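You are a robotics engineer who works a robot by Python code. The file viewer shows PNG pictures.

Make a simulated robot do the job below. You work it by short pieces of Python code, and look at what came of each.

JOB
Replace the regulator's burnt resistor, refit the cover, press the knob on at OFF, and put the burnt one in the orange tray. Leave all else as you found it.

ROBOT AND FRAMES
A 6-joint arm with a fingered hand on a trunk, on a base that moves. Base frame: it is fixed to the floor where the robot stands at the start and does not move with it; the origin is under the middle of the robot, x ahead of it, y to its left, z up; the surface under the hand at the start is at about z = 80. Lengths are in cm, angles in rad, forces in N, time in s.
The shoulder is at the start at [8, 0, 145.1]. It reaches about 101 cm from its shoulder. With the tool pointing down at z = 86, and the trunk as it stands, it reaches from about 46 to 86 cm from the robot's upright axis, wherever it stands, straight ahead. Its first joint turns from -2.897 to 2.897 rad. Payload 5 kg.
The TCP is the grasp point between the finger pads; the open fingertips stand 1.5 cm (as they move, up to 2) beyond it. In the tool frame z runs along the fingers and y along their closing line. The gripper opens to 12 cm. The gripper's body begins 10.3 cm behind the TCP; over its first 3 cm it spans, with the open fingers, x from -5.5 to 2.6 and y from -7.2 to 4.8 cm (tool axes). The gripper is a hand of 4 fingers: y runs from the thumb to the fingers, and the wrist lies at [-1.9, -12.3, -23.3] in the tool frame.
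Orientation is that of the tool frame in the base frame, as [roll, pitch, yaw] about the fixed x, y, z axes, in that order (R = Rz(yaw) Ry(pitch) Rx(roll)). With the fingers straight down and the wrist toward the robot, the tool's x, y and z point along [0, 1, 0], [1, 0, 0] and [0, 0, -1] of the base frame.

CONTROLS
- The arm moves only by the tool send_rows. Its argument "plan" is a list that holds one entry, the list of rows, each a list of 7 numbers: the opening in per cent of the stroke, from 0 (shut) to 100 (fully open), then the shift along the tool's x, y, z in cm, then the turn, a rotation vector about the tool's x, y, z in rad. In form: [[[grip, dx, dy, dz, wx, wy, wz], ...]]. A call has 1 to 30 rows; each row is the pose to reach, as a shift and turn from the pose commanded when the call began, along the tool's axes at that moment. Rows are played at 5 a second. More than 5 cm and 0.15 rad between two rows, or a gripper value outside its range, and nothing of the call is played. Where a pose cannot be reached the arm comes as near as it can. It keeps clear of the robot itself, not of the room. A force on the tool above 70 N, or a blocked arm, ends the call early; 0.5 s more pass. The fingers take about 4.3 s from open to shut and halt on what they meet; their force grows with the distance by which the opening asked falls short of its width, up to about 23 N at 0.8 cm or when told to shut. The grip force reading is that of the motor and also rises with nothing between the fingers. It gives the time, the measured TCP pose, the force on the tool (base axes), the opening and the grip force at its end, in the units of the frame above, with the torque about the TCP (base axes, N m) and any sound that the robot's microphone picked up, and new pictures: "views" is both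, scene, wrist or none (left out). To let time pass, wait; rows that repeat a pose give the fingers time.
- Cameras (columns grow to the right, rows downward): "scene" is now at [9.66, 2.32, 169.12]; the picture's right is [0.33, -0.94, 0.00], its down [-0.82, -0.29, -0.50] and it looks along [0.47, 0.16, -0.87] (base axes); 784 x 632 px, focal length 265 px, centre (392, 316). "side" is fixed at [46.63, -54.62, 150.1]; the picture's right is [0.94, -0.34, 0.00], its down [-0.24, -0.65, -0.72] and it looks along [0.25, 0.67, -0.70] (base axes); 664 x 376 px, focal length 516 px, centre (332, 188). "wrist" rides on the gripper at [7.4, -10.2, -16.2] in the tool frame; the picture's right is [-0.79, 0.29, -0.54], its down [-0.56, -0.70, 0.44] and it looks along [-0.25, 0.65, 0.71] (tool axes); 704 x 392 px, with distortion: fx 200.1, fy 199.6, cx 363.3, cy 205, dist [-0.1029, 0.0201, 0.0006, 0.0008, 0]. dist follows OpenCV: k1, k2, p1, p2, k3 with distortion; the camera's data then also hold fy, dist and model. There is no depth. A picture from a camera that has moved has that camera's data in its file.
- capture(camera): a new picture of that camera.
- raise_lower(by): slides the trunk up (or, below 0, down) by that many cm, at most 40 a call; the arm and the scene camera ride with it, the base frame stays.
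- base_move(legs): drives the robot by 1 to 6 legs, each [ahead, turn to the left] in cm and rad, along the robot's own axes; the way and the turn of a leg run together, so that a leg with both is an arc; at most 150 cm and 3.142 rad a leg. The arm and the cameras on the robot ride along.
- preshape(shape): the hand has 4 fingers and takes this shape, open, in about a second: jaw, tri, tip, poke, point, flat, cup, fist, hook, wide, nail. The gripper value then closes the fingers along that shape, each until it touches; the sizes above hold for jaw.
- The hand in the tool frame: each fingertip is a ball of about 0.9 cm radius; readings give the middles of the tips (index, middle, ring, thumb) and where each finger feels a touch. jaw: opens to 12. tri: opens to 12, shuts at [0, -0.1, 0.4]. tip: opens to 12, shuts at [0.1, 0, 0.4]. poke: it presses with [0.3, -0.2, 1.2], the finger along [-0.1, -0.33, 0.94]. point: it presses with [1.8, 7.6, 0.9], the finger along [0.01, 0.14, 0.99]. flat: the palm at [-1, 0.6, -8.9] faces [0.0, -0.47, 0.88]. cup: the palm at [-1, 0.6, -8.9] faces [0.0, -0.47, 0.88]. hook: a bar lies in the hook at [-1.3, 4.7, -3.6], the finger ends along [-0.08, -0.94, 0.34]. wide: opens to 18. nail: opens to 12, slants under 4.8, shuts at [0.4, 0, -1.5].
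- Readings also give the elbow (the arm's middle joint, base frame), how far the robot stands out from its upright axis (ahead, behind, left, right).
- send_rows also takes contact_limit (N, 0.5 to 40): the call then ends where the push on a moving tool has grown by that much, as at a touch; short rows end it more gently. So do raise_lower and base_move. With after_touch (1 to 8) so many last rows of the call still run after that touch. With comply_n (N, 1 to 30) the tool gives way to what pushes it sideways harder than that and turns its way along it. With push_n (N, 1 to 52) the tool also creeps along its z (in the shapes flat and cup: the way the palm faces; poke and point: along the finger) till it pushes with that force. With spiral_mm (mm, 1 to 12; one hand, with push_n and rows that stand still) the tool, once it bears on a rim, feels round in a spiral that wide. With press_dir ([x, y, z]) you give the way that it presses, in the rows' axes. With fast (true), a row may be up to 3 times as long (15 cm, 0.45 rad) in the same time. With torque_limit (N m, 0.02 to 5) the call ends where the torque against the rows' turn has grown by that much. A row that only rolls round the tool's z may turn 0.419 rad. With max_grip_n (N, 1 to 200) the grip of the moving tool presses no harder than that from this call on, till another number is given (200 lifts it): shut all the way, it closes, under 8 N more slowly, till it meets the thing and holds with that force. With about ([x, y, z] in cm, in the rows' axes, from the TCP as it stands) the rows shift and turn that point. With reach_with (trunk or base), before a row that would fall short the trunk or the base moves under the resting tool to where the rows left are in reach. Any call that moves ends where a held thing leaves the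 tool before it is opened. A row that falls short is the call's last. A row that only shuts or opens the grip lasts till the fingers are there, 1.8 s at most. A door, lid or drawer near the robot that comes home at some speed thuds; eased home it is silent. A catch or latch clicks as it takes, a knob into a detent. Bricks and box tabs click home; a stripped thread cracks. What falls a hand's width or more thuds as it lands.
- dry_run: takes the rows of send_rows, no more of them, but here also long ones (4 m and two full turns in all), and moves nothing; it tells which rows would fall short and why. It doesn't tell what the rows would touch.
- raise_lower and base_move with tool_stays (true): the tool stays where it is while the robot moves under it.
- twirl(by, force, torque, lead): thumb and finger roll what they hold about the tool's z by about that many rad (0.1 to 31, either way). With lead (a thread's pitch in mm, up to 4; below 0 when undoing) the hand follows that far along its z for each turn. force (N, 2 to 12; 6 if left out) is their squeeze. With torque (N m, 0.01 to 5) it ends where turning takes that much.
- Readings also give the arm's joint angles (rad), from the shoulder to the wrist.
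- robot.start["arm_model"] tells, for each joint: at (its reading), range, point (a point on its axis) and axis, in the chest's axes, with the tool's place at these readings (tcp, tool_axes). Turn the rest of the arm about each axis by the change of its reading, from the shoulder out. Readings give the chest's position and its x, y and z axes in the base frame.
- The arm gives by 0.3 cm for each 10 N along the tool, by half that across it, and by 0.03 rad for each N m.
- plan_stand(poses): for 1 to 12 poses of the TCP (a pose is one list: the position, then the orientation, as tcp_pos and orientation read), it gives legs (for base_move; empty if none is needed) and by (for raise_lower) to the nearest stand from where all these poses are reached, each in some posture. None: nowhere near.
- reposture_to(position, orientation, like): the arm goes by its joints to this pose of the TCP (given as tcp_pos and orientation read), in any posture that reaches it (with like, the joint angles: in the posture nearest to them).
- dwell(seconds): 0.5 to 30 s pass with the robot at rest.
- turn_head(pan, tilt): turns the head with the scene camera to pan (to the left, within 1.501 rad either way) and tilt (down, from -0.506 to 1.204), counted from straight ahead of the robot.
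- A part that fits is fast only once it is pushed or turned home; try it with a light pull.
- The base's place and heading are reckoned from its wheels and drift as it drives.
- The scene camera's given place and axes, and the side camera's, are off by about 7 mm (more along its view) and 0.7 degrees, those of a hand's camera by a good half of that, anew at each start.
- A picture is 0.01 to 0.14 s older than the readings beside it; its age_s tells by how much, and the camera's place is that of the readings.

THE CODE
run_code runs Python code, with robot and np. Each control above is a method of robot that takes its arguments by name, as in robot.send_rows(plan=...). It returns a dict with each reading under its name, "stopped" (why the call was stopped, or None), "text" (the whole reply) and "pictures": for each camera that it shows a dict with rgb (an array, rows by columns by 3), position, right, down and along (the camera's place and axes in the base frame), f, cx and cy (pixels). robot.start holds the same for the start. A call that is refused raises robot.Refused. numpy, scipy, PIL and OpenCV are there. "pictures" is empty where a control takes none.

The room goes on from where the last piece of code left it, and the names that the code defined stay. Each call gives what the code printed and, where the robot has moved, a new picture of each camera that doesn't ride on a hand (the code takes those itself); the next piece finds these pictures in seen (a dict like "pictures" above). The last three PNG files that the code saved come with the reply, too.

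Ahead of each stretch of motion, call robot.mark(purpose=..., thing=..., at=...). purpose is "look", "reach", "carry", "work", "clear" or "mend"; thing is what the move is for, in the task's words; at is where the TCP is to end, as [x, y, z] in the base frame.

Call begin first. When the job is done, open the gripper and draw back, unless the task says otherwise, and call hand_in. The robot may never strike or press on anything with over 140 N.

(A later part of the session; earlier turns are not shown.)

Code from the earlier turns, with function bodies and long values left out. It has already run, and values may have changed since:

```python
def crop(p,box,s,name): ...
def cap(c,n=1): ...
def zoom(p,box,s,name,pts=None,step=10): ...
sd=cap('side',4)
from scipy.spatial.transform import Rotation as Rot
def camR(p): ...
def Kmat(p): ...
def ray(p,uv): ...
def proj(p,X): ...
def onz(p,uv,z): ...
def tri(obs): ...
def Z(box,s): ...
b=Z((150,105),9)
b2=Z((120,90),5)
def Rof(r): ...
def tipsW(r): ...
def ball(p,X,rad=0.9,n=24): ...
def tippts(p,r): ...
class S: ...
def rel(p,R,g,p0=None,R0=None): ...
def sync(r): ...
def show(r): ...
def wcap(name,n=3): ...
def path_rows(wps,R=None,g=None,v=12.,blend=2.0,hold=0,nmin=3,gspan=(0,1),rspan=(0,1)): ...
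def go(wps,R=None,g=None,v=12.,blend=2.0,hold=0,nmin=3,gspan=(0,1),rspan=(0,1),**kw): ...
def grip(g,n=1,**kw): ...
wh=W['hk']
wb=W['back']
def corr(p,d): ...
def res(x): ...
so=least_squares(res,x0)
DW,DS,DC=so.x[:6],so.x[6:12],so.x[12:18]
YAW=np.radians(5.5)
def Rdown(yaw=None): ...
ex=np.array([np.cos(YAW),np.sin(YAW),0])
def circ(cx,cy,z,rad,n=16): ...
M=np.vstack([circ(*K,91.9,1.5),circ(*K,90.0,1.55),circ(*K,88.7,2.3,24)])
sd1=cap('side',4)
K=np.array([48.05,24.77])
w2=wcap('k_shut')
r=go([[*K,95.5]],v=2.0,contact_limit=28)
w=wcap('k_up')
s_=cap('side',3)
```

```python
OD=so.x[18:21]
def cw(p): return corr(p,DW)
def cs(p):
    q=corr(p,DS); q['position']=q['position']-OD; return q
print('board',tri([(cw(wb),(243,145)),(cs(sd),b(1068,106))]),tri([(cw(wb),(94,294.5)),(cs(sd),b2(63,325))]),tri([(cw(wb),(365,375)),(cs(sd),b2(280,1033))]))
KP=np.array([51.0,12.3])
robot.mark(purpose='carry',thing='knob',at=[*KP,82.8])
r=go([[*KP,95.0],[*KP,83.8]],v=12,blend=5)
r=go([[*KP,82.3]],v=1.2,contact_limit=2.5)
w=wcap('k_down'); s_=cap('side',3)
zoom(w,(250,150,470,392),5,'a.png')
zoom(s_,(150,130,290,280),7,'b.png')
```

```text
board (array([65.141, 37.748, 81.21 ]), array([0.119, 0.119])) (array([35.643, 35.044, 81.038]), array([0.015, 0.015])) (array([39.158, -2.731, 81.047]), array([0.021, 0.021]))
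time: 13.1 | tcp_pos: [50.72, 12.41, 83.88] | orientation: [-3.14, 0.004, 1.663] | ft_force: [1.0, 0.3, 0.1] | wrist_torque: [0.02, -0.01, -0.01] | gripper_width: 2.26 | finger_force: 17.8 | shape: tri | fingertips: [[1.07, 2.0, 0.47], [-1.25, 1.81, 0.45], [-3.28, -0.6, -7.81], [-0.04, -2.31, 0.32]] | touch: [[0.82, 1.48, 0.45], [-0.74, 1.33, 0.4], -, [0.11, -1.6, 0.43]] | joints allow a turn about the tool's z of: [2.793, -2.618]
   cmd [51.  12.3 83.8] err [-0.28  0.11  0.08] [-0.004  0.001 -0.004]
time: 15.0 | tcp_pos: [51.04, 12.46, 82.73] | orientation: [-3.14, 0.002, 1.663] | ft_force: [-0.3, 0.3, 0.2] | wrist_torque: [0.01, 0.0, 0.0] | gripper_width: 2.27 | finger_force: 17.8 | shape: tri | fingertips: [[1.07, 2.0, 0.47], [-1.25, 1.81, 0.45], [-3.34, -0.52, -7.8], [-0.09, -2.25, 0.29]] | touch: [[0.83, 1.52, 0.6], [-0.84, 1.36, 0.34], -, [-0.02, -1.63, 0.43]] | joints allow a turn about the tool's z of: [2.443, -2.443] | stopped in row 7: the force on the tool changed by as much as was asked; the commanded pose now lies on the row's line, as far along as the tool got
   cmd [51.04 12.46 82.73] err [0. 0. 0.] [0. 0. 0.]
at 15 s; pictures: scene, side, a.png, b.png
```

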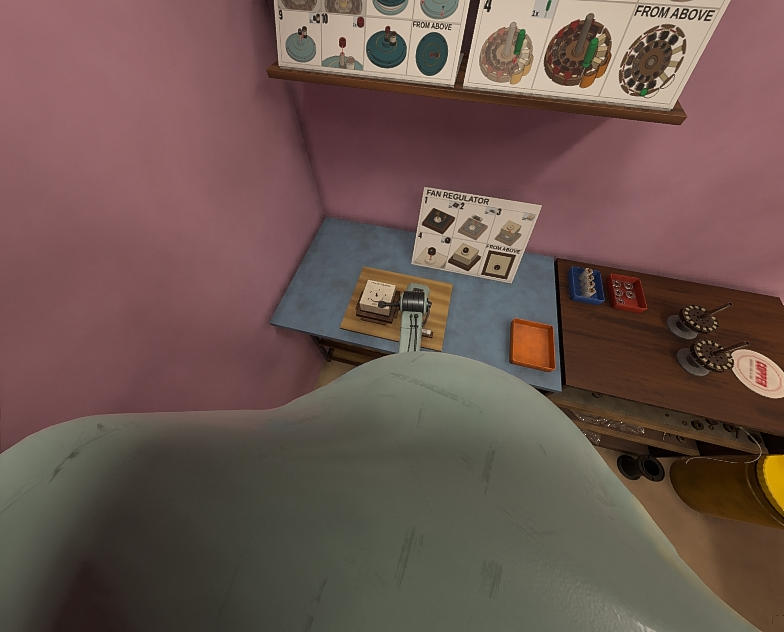

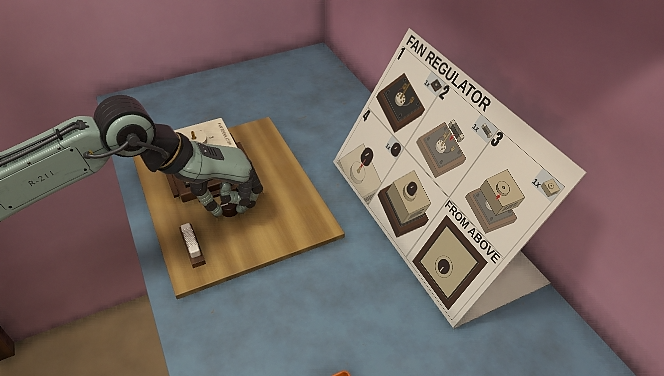

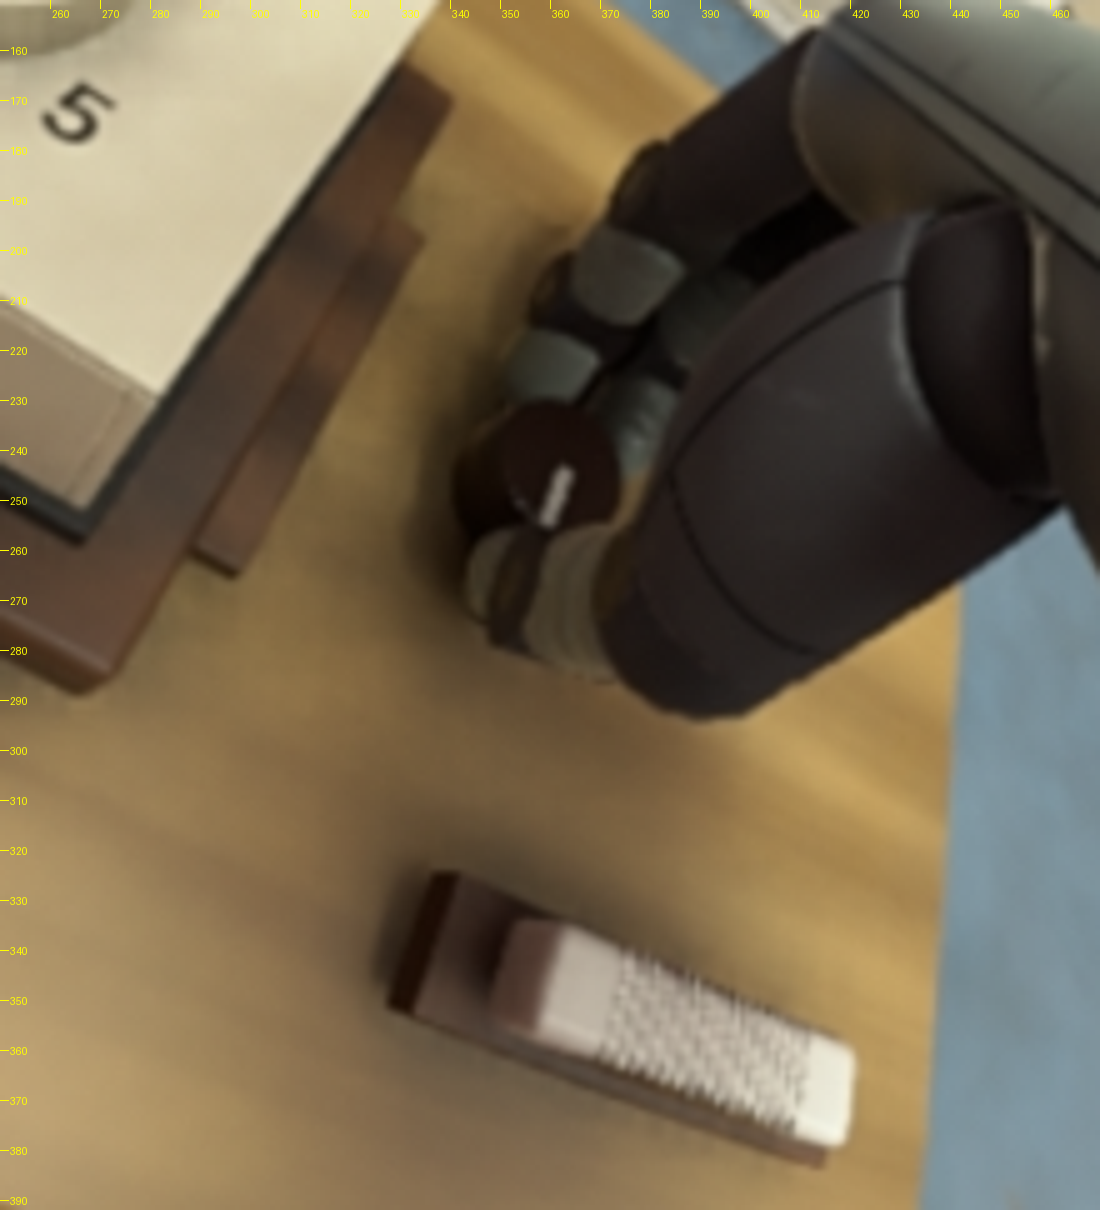

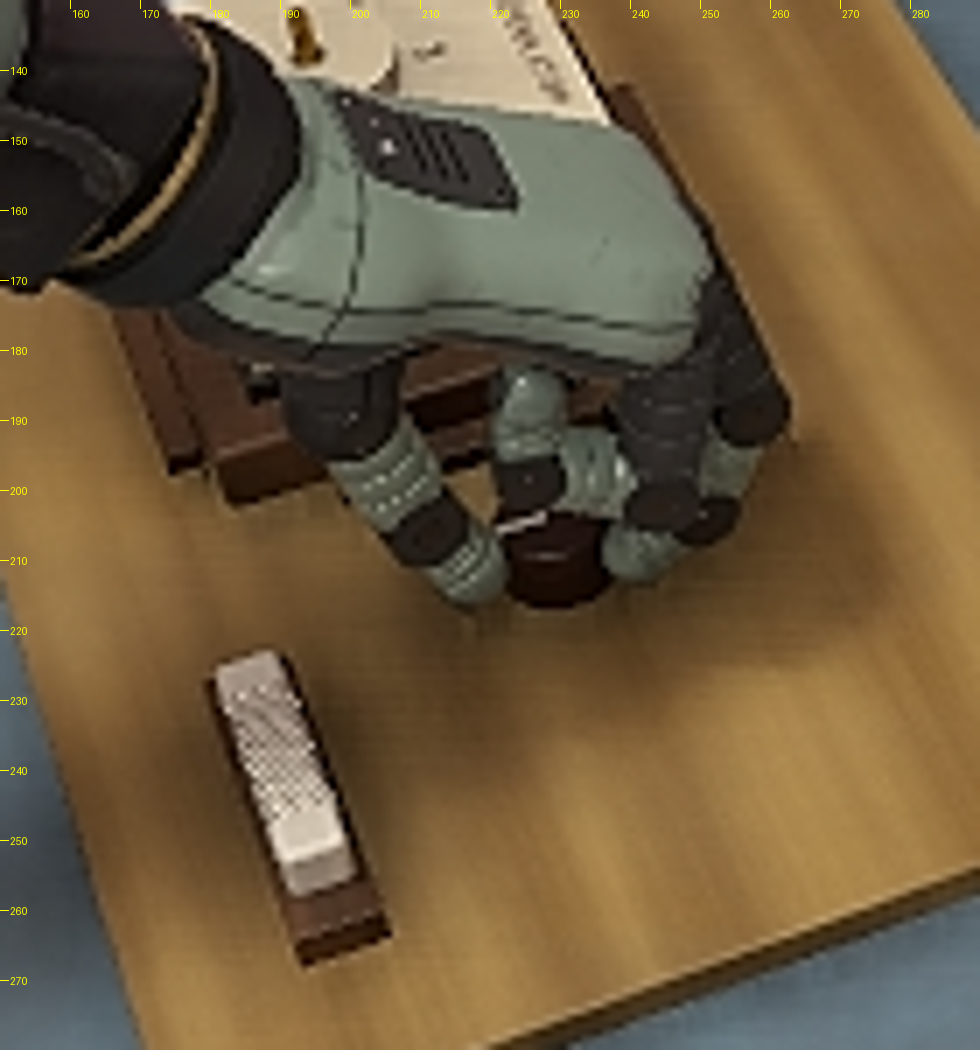

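```python
def go(wps,R=None,g=None,v=12.,blend=2.0,hold=0,nmin=3,gspan=(0,1),rspan=(0,1),**kw):
    rows,p,R,gp=path_rows(wps,R,g,v,blend,hold,nmin,gspan,rspan)
    r=robot.send_rows(plan=[rows],**kw); S.g=gp; S.r=r
    if 'push_n' in kw or 'comply_n' in kw: sync(r)
    elif r['stopped']:
        Q=np.array([S.p]+[S.p+S.R@np.array(q[1:4]) for q in rows]); m=np.array(r['tcp_pos'])
        D=np.vstack([np.linspace(Q[i],Q[i+1],40) for i in range(len(Q)-1)]); j=np.argmin(np.linalg.norm(D-m,axis=1))
        S.R=S.R@Rot.from_rotvec(rows[j//40][4:]).as_matrix(); S.p=D[j]
    else: S.p=p;S.R=R
    show(r); print('   cmd',S.p,'err',np.array(r['tcp_pos'])-S.p,Rot.from_matrix(Rof(r)@S.R.T).as_rotvec()); return r
S.p=np.array([51.0,12.3,82.7]); S.R=Rdown()
KD=dict(cmd=S.p.copy(),r=S.r)
robot.mark(purpose='clear',thing='knob',at=[*KP,82.7])
r=grip(4.2)
wk=wcap('k_rel')
C=np.array([49.5,24.88,0])+0.1*ex
robot.mark(purpose='reach',thing='cover',at=[C[0],C[1],87.0])
r=go([[*KP,93],[C[0],C[1],93],[C[0],C[1],91]],g=12,v=8,blend=4,gspan=(0.12,0.95))
w=wcap('c_hover')
zoom(wk,(320,200,410,300),9,'a.png')
zoom(w,(260,170,440,370),6,'b.png',tippts(cw(w),r))
print(tipsW(r))
```

```text
time: 16.7 | tcp_pos: [51.06, 12.47, 82.69] | orientation: [3.141, 0.004, 1.663] | ft_force: [0.4, 0.7, 0.6] | mean force: [0.16, -0.19, 0.82] | wrist_torque: [-0.01, -0.01, -0.01] | gripper_width: 4.42 | finger_force: 8.2 | shape: tri | fingertips: [[1.13, 3.3, 0.5], [-1.17, 3.0, 0.49], [-3.32, -0.75, -6.55], [0.02, -3.1, 0.21]] | joints allow a turn about the tool's z of: [2.443, -2.443]
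   tips [[54.24, 13.9, 82.19], [54.16, 11.58, 82.21], [50.61, 9.12, 89.25], [47.97, 12.2, 82.48]]
time: 20.2 | tcp_pos: [49.45, 25.05, 90.94] | orientation: [-3.14, 0.004, 1.663] | ft_force: [0.2, -0.3, 0.6] | wrist_torque: [0.0, -0.07, 0.03] | gripper_width: 10.62 | finger_force: 0.0 | shape: tri | fingertips: [[1.13, 6.07, 0.53], [-1.07, 6.08, 0.46], [-3.31, -0.77, -6.53], [0.02, -6.33, 0.33]] | joints allow a turn about the tool's z of: [1.396, -3.142]
   cmd [49.6  24.89 91.  ] err [-0.15  0.16 -0.06] [-0.004  0.001 -0.004]
[[55.39  26.732 90.396]
 [55.602 24.542 90.475]
 [48.996 21.71  97.484]
 [43.145 24.486 90.62 ]]
at 20 s; pictures: scene, side, a.png, b.png
```

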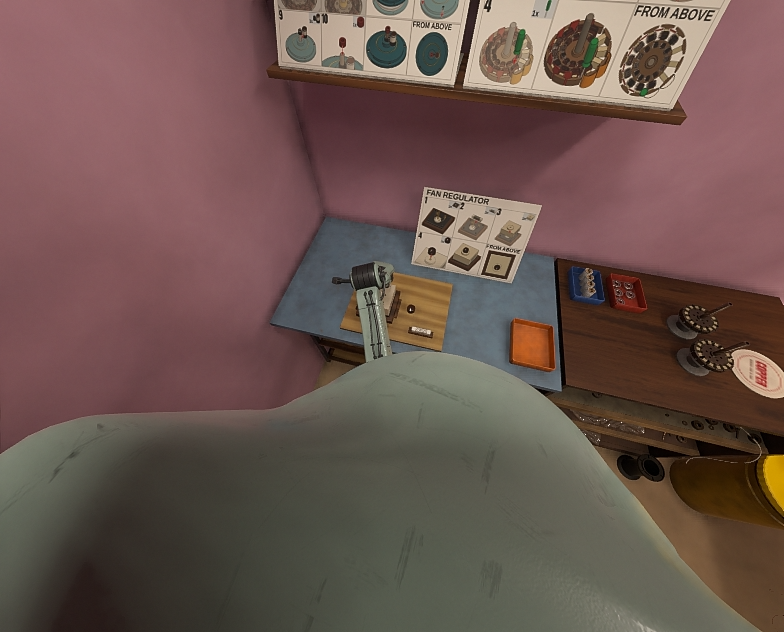

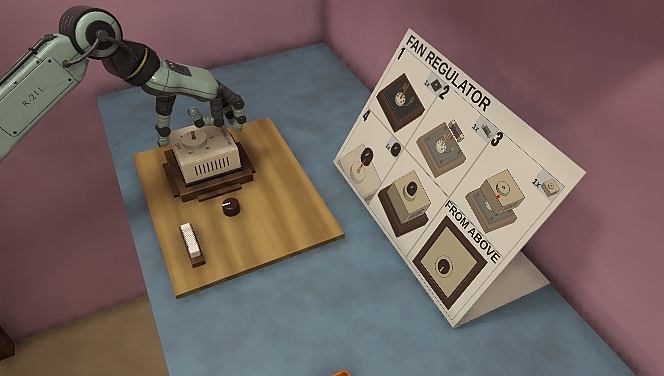

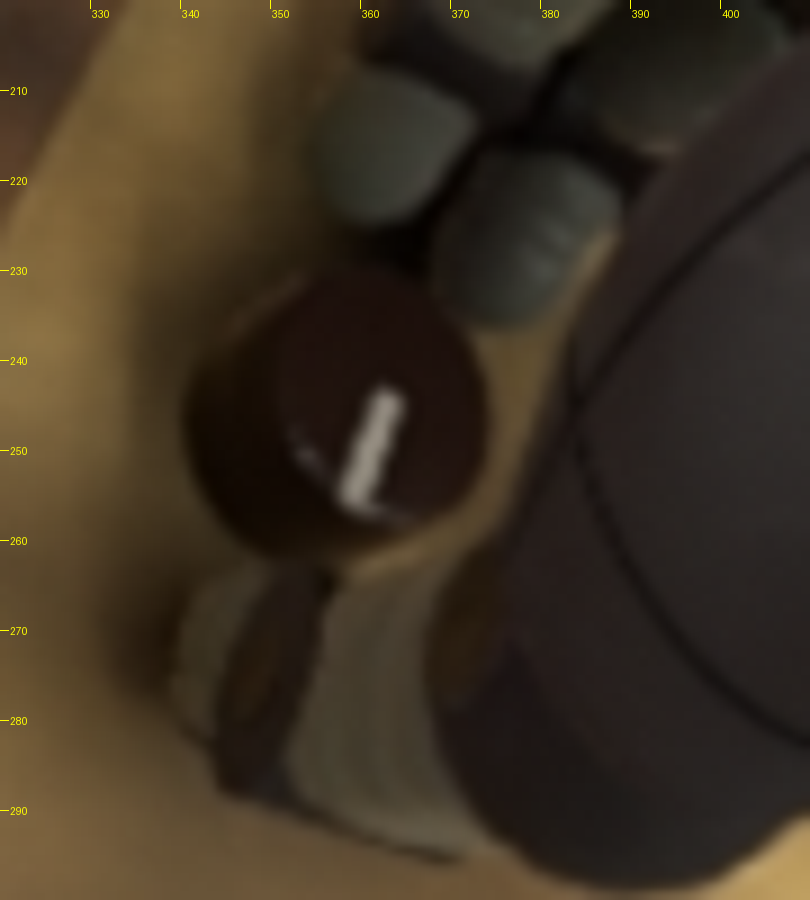

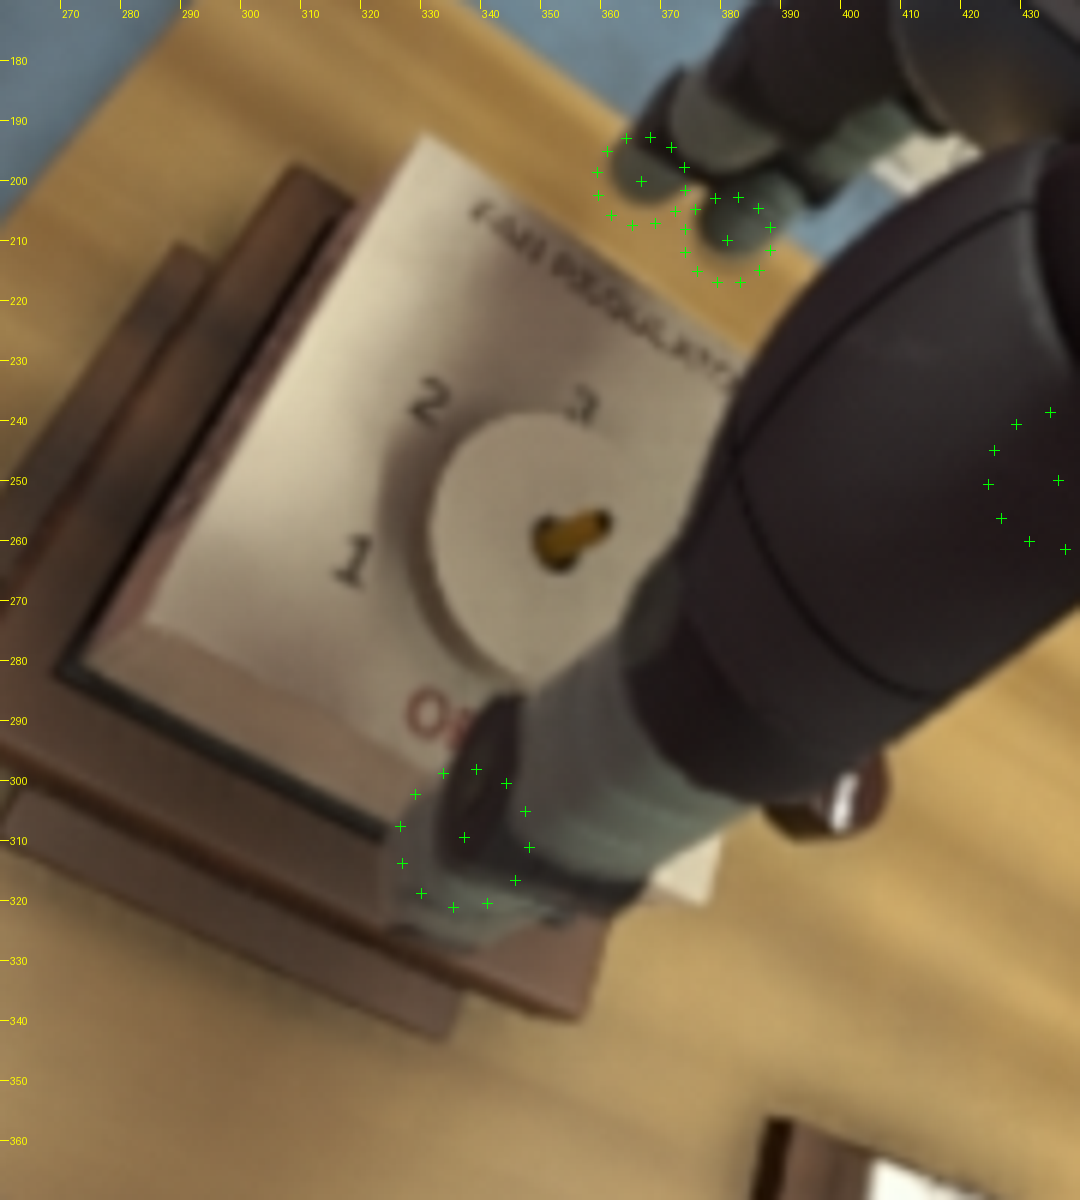

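```python
r=go([[C[0]+0.08,C[1]-0.05,87.0]],v=3,contact_limit=4)
print(tipsW(r))
w=wcap('c_open')
if not r['stopped']:
    r=grip(0,n=2,max_grip_n=18)
w2=wcap('c_shut'); s_=cap('side',3)
zoom(w2,(260,170,440,370),6,'a.png',tippts(cw(w2),r))
zoom(s_,(140,80,280,220),8,'b.png')
```

```text
time: 22.8 | tcp_pos: [49.57, 24.9, 87.07] | orientation: [-3.14, 0.004, 1.663] | ft_force: [0.3, -0.9, 0.3] | wrist_torque: [0.0, 0.03, 0.0] | gripper_width: 11.39 | finger_force: 0.1 | shape: tri | fingertips: [[1.19, 7.01, 0.37], [-1.11, 6.82, 0.48], [-3.31, -0.77, -6.53], [0.03, -6.87, 0.22]] | joints allow a turn about the tool's z of: [2.269, -2.618]
   cmd [49.68 24.84 87.  ] err [-0.11  0.06  0.07] [-0.004  0.001 -0.004]
[[56.44  26.729 86.684]
 [56.463 24.421 86.584]
 [49.116 21.56  93.614]
 [42.726 24.296 86.861]]
time: 25.1 | tcp_pos: [49.6, 24.93, 87.16] | orientation: [-3.14, 0.004, 1.665] | ft_force: [-1.1, -0.9, 2.4] | mean force: [-0.38, -0.09, 1.3] | wrist_torque: [-0.01, 0.03, 0.02] | gripper_width: 10.54 | finger_force: 18.3 | shape: tri | fingertips: [[1.05, 6.42, 0.53], [-1.18, 5.86, 0.43], [-3.26, -0.63, -7.23], [0.03, -6.1, 0.39]] | touch: [[1.18, 5.26, -1.56], [-1.05, 5.28, 0.45], -, [0.12, -5.24, -0.89]] | joints allow a turn about the tool's z of: [2.269, -2.618]
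   tips [[55.89, 26.58, 86.62], [55.54, 24.3, 86.73], [49.29, 21.66, 94.4], [43.52, 24.38, 86.78]]
at 25 s; pictures: scene, side, a.png, b.png
```

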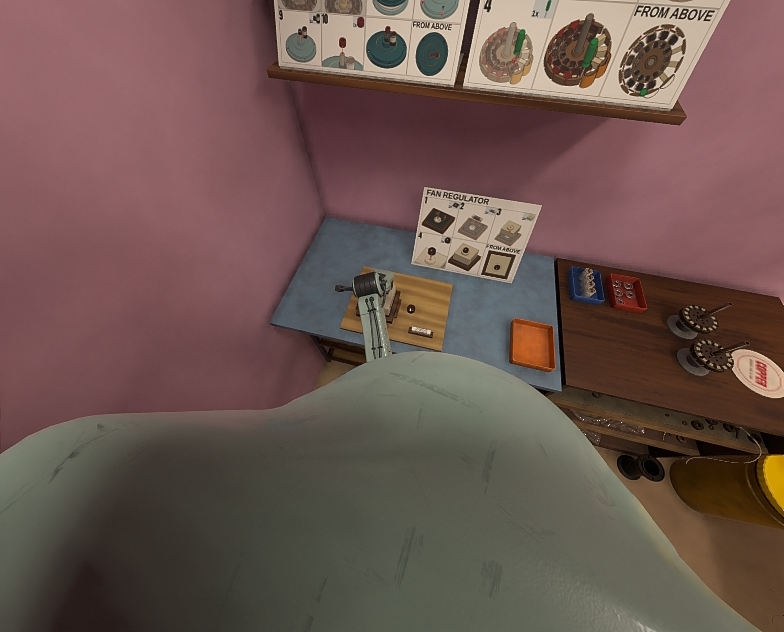

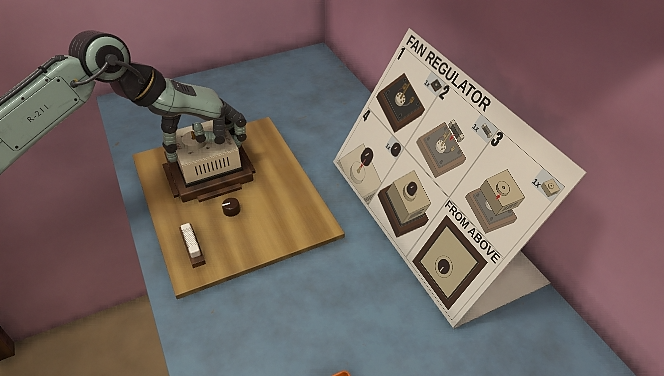

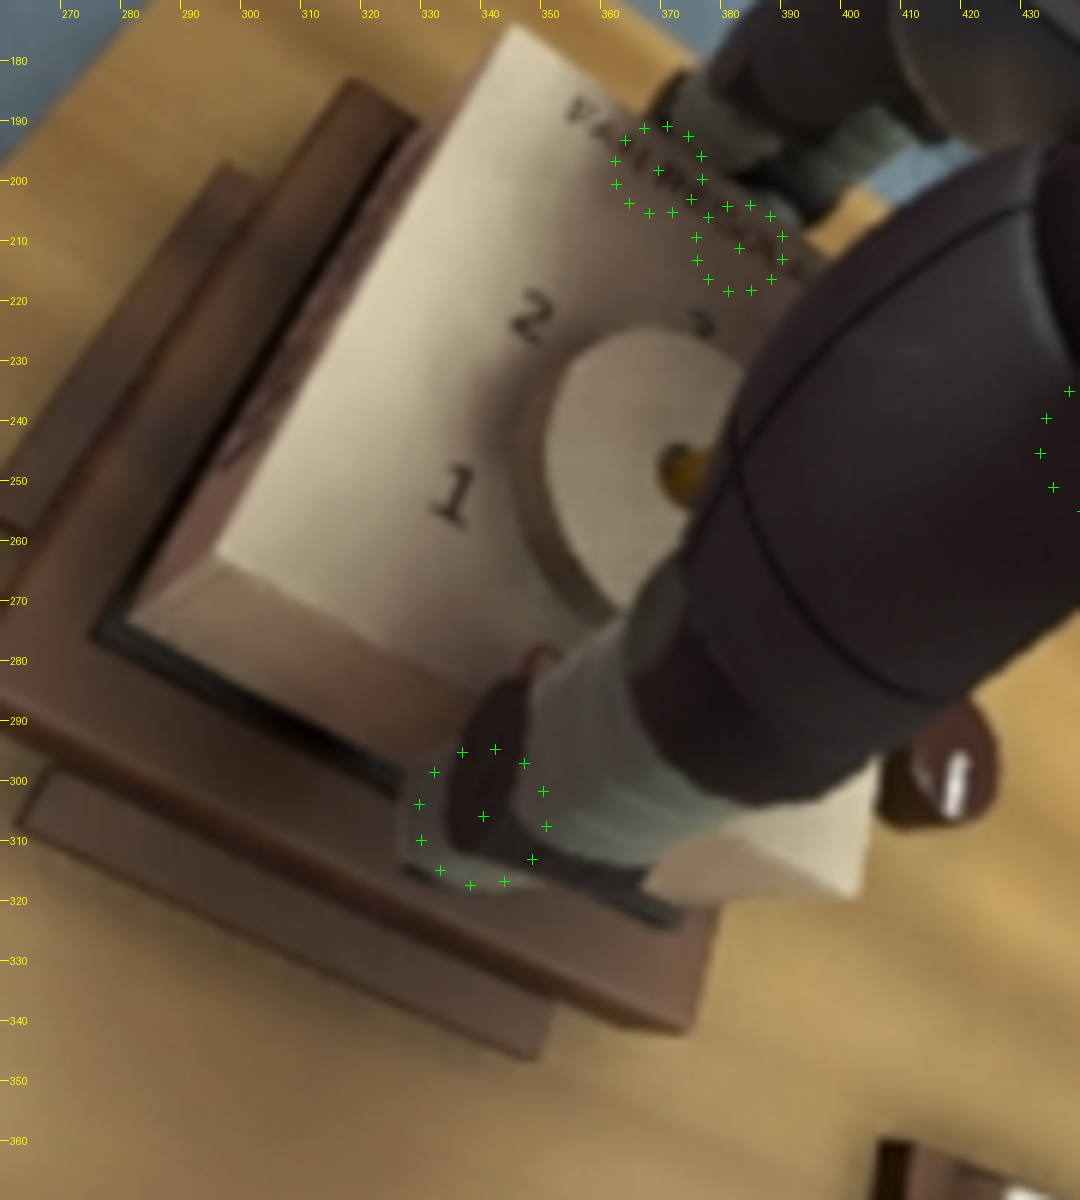

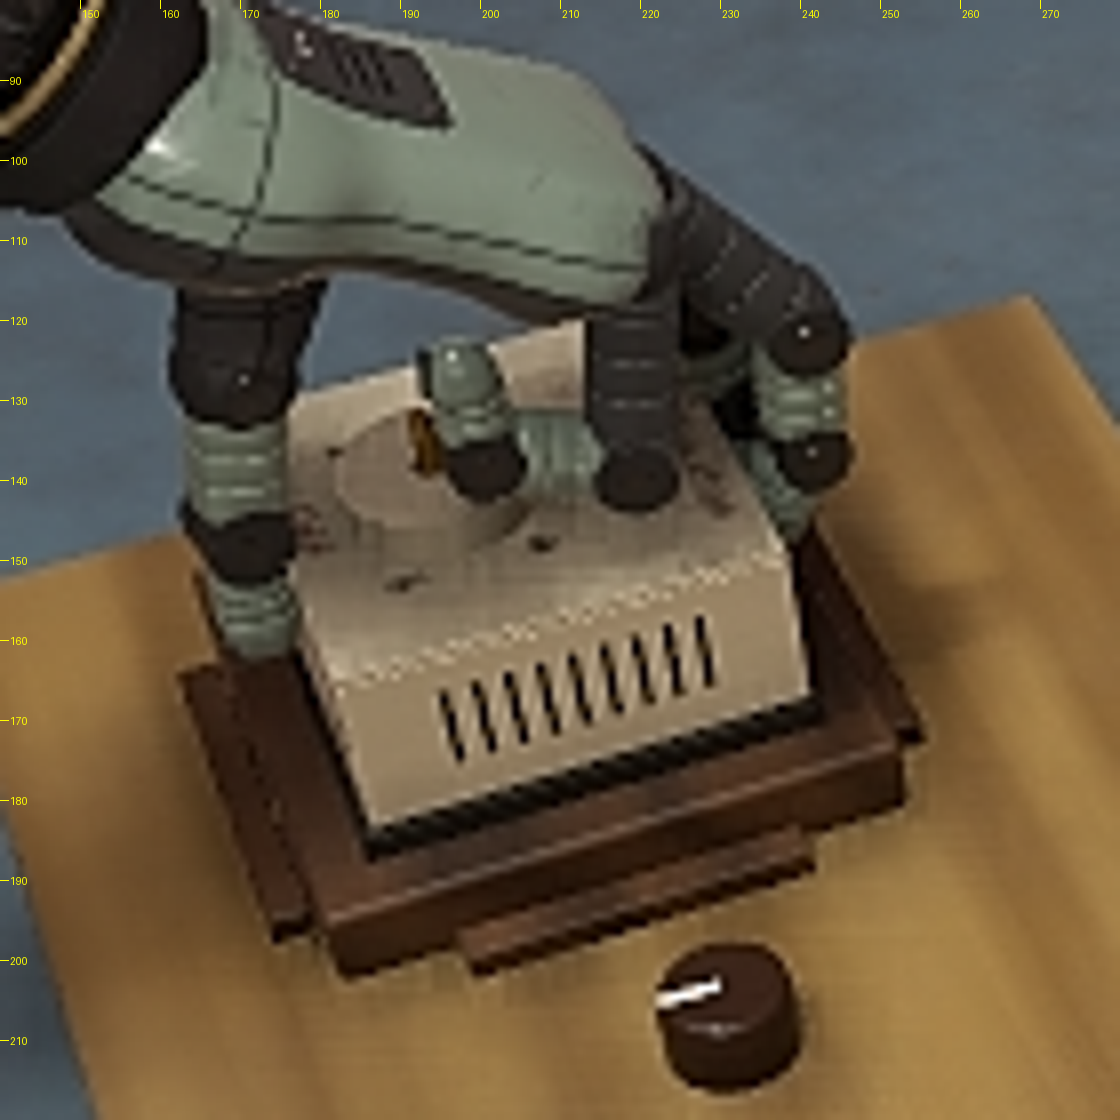

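```python
CV=dict(cmd=S.p.copy(),R=S.R.copy(),r=S.r); sd_cov=s_
robot.mark(purpose='work',thing='cover',at=[S.p[0],S.p[1],96.3])
r=go([[S.p[0]-0.15,S.p[1],89.6]],v=1.8,contact_limit=25)
w=wcap('c_up1'); s_=cap('side',3)
zoom(w,(260,170,440,370),6,'a.png',tippts(cw(w),r))
zoom(s_,(140,80,280,220),8,'b.png')
```

```text
time: 27.1 | tcp_pos: [49.46, 24.86, 89.59] | orientation: [-3.14, 0.004, 1.663] | ft_force: [-0.7, 0.0, -0.8] | wrist_torque: [0.02, 0.0, 0.01] | gripper_width: 10.61 | finger_force: 17.6 | shape: tri | fingertips: [[1.12, 6.57, 0.45], [-1.18, 5.86, 0.43], [-3.26, -0.56, -7.67], [0.03, -6.1, 0.39]] | touch: [[1.17, 5.27, -1.5], [-1.1, 5.22, 0.45], -, [0.08, -5.36, -0.9]] | joints allow a turn about the tool's z of: [1.571, -2.967]
   cmd [49.53 24.84 89.6 ] err [-0.07  0.02 -0.01] [-0.004  0.001 -0.004]
at 27 s; pictures: scene, side, a.png, b.png
```

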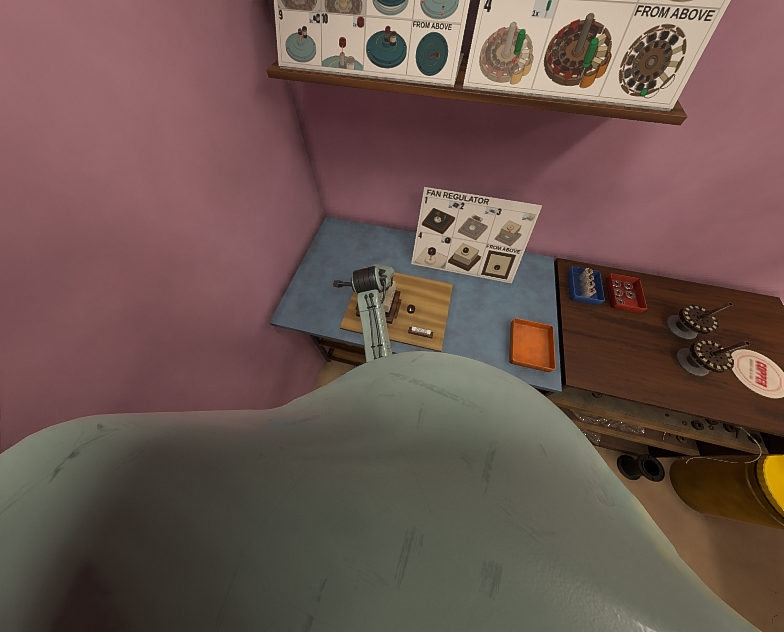

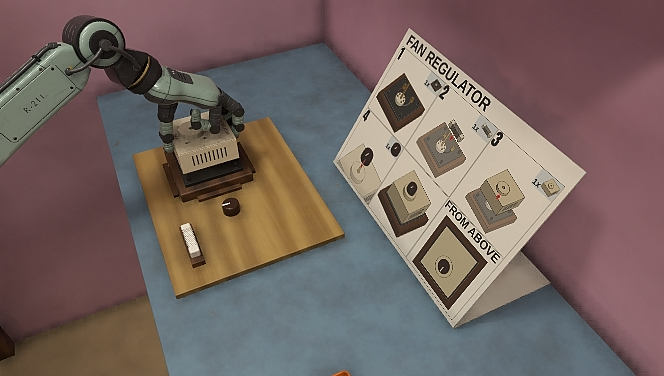

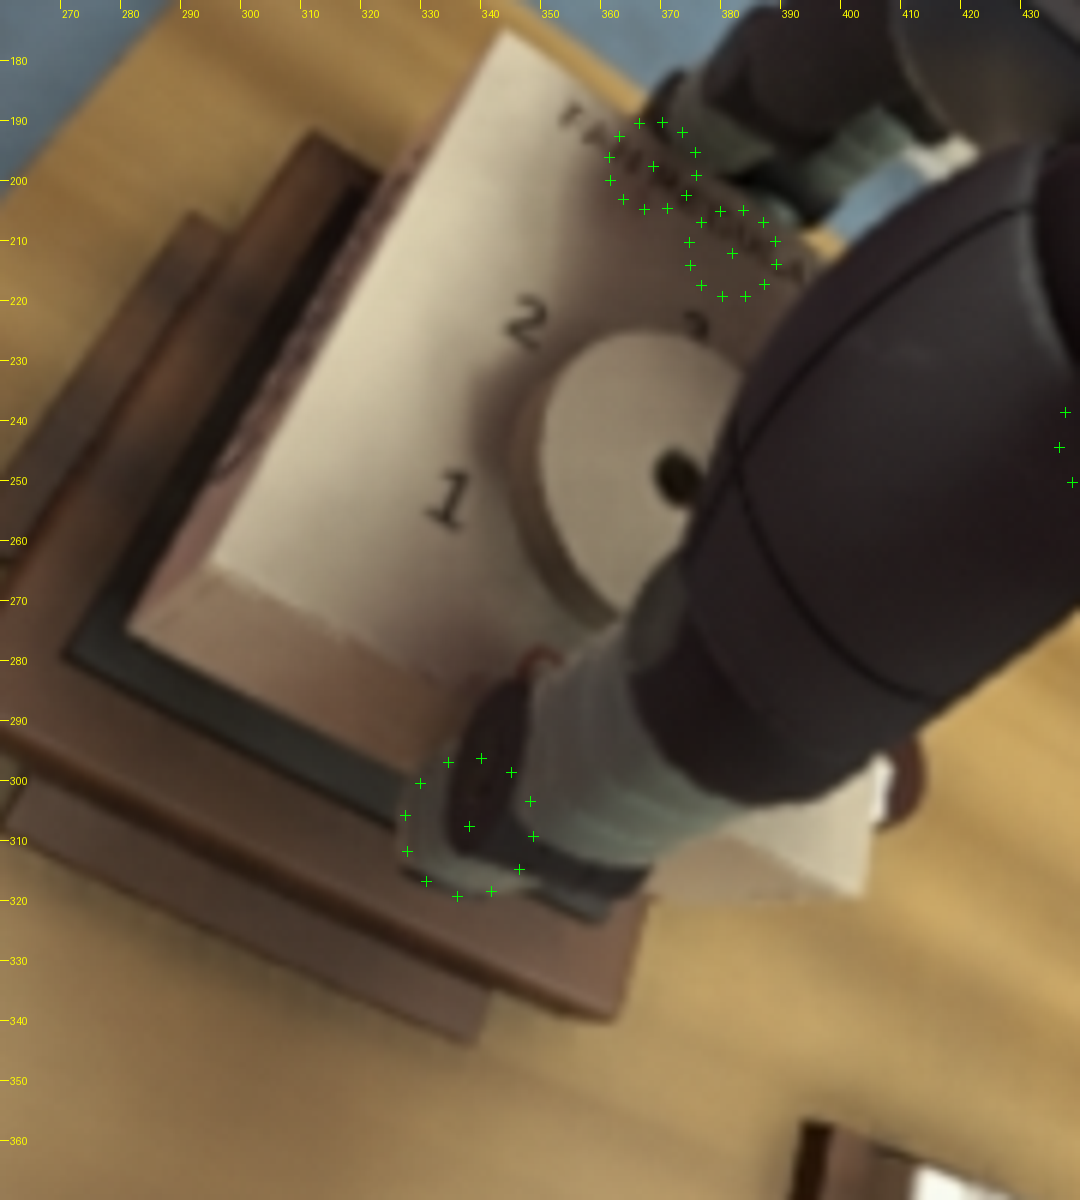

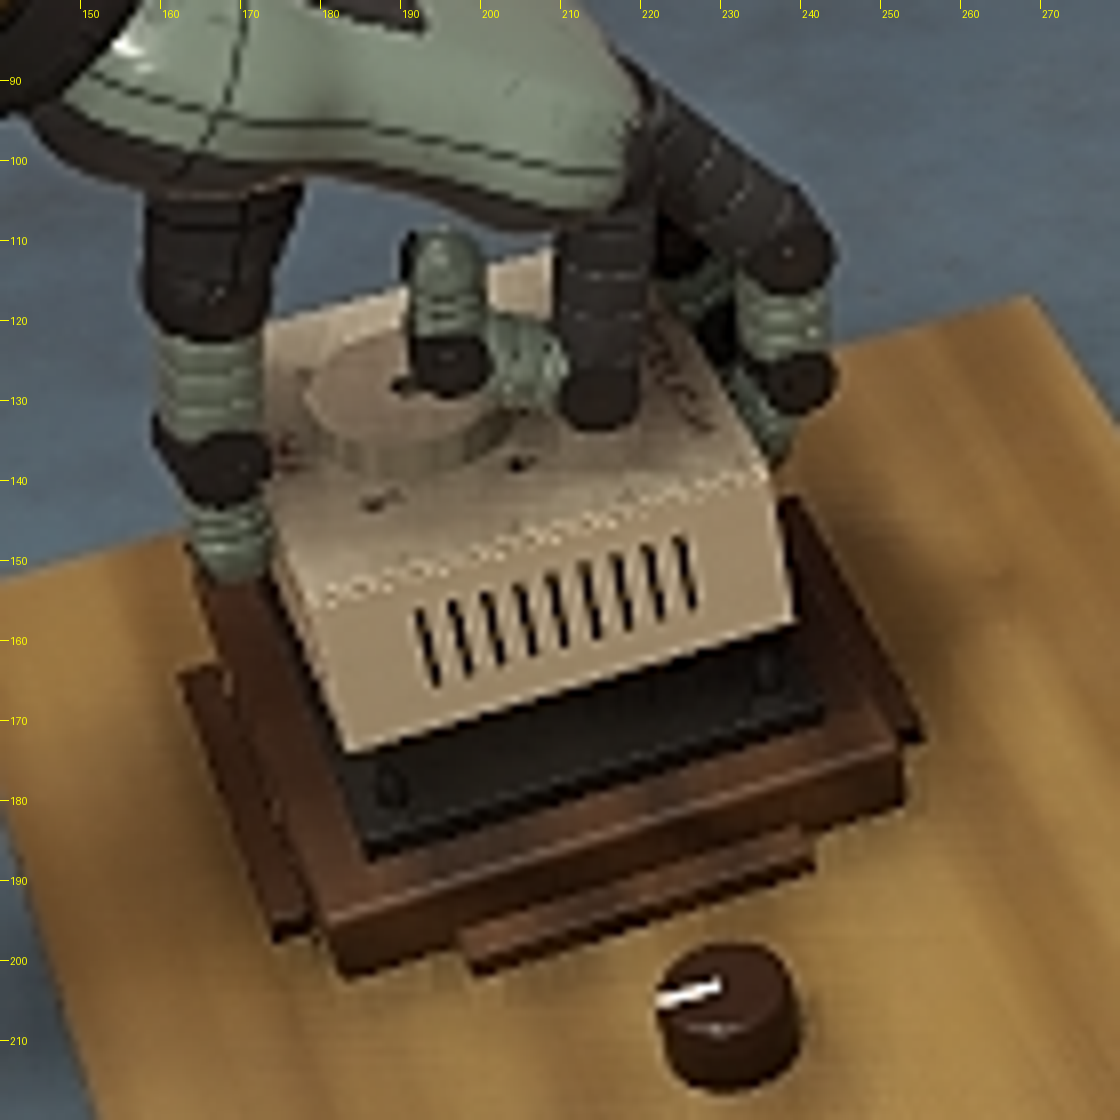

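```python
CP=np.array([62.3,7.3])
robot.mark(purpose='carry',thing='cover',at=[*CP,84.4])
r=go([[S.p[0],S.p[1],97.0],[*CP,96.5],[*CP,85.5]],v=11,blend=3)
r=go([[*CP,83.8]],v=1.2,contact_limit=2.5)
w=wcap('c_down'); s_=cap('side',4); sc_=cap('scene',4); S1=dict(sd=s_,sc=sc_)
zoom(w,(0,0,704,392),2,'a.png',step=50)
zoom(s_,(155,120,265,210),11,'b.png')
zoom(sc_,(345,275,415,335),16,'c.png')
```

```text
time: 31.1 | tcp_pos: [62.32, 7.44, 85.45] | orientation: [-3.14, 0.004, 1.663] | ft_force: [0.0, 0.0, -0.5] | wrist_torque: [-0.02, -0.01, -0.02] | gripper_width: 10.61 | finger_force: 18.6 | shape: tri | fingertips: [[1.12, 6.57, 0.45], [-1.18, 5.86, 0.43], [-3.26, -0.56, -7.67], [0.03, -6.1, 0.39]] | touch: [[1.22, 5.2, -1.54], [-1.16, 5.28, 0.42], -, [0.07, -5.4, -0.88]] | joints allow a turn about the tool's z of: [1.745, -1.396]
   cmd [62.3  7.3 85.5] err [ 0.02  0.14 -0.05] [-0.004  0.001 -0.004]
time: 33.1 | tcp_pos: [62.32, 7.28, 84.27] | orientation: [3.142, 0.004, 1.663] | ft_force: [-0.2, 1.0, 0.8] | wrist_torque: [0.04, -0.02, 0.03] | gripper_width: 10.63 | finger_force: 17.6 | shape: tri | fingertips: [[1.09, 6.58, 0.44], [-1.18, 5.86, 0.43], [-3.26, -0.56, -7.67], [-0.02, -6.2, 0.37]] | touch: [[1.0, 5.18, -1.64], [-1.08, 5.21, 0.46], -, [0.08, -5.34, -0.91]] | joints allow a turn about the tool's z of: [1.571, -1.396] | stopped in row 7: the force on the tool changed by as much as was asked; the commanded pose now lies on the row's line, as far along as the tool got
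   cmd [62.3    7.3   84.268] err [ 0.02  -0.02   0.002] [-0.004  0.    -0.004]
at 33 s; pictures: scene, side, a.png, b.png, c.png
```

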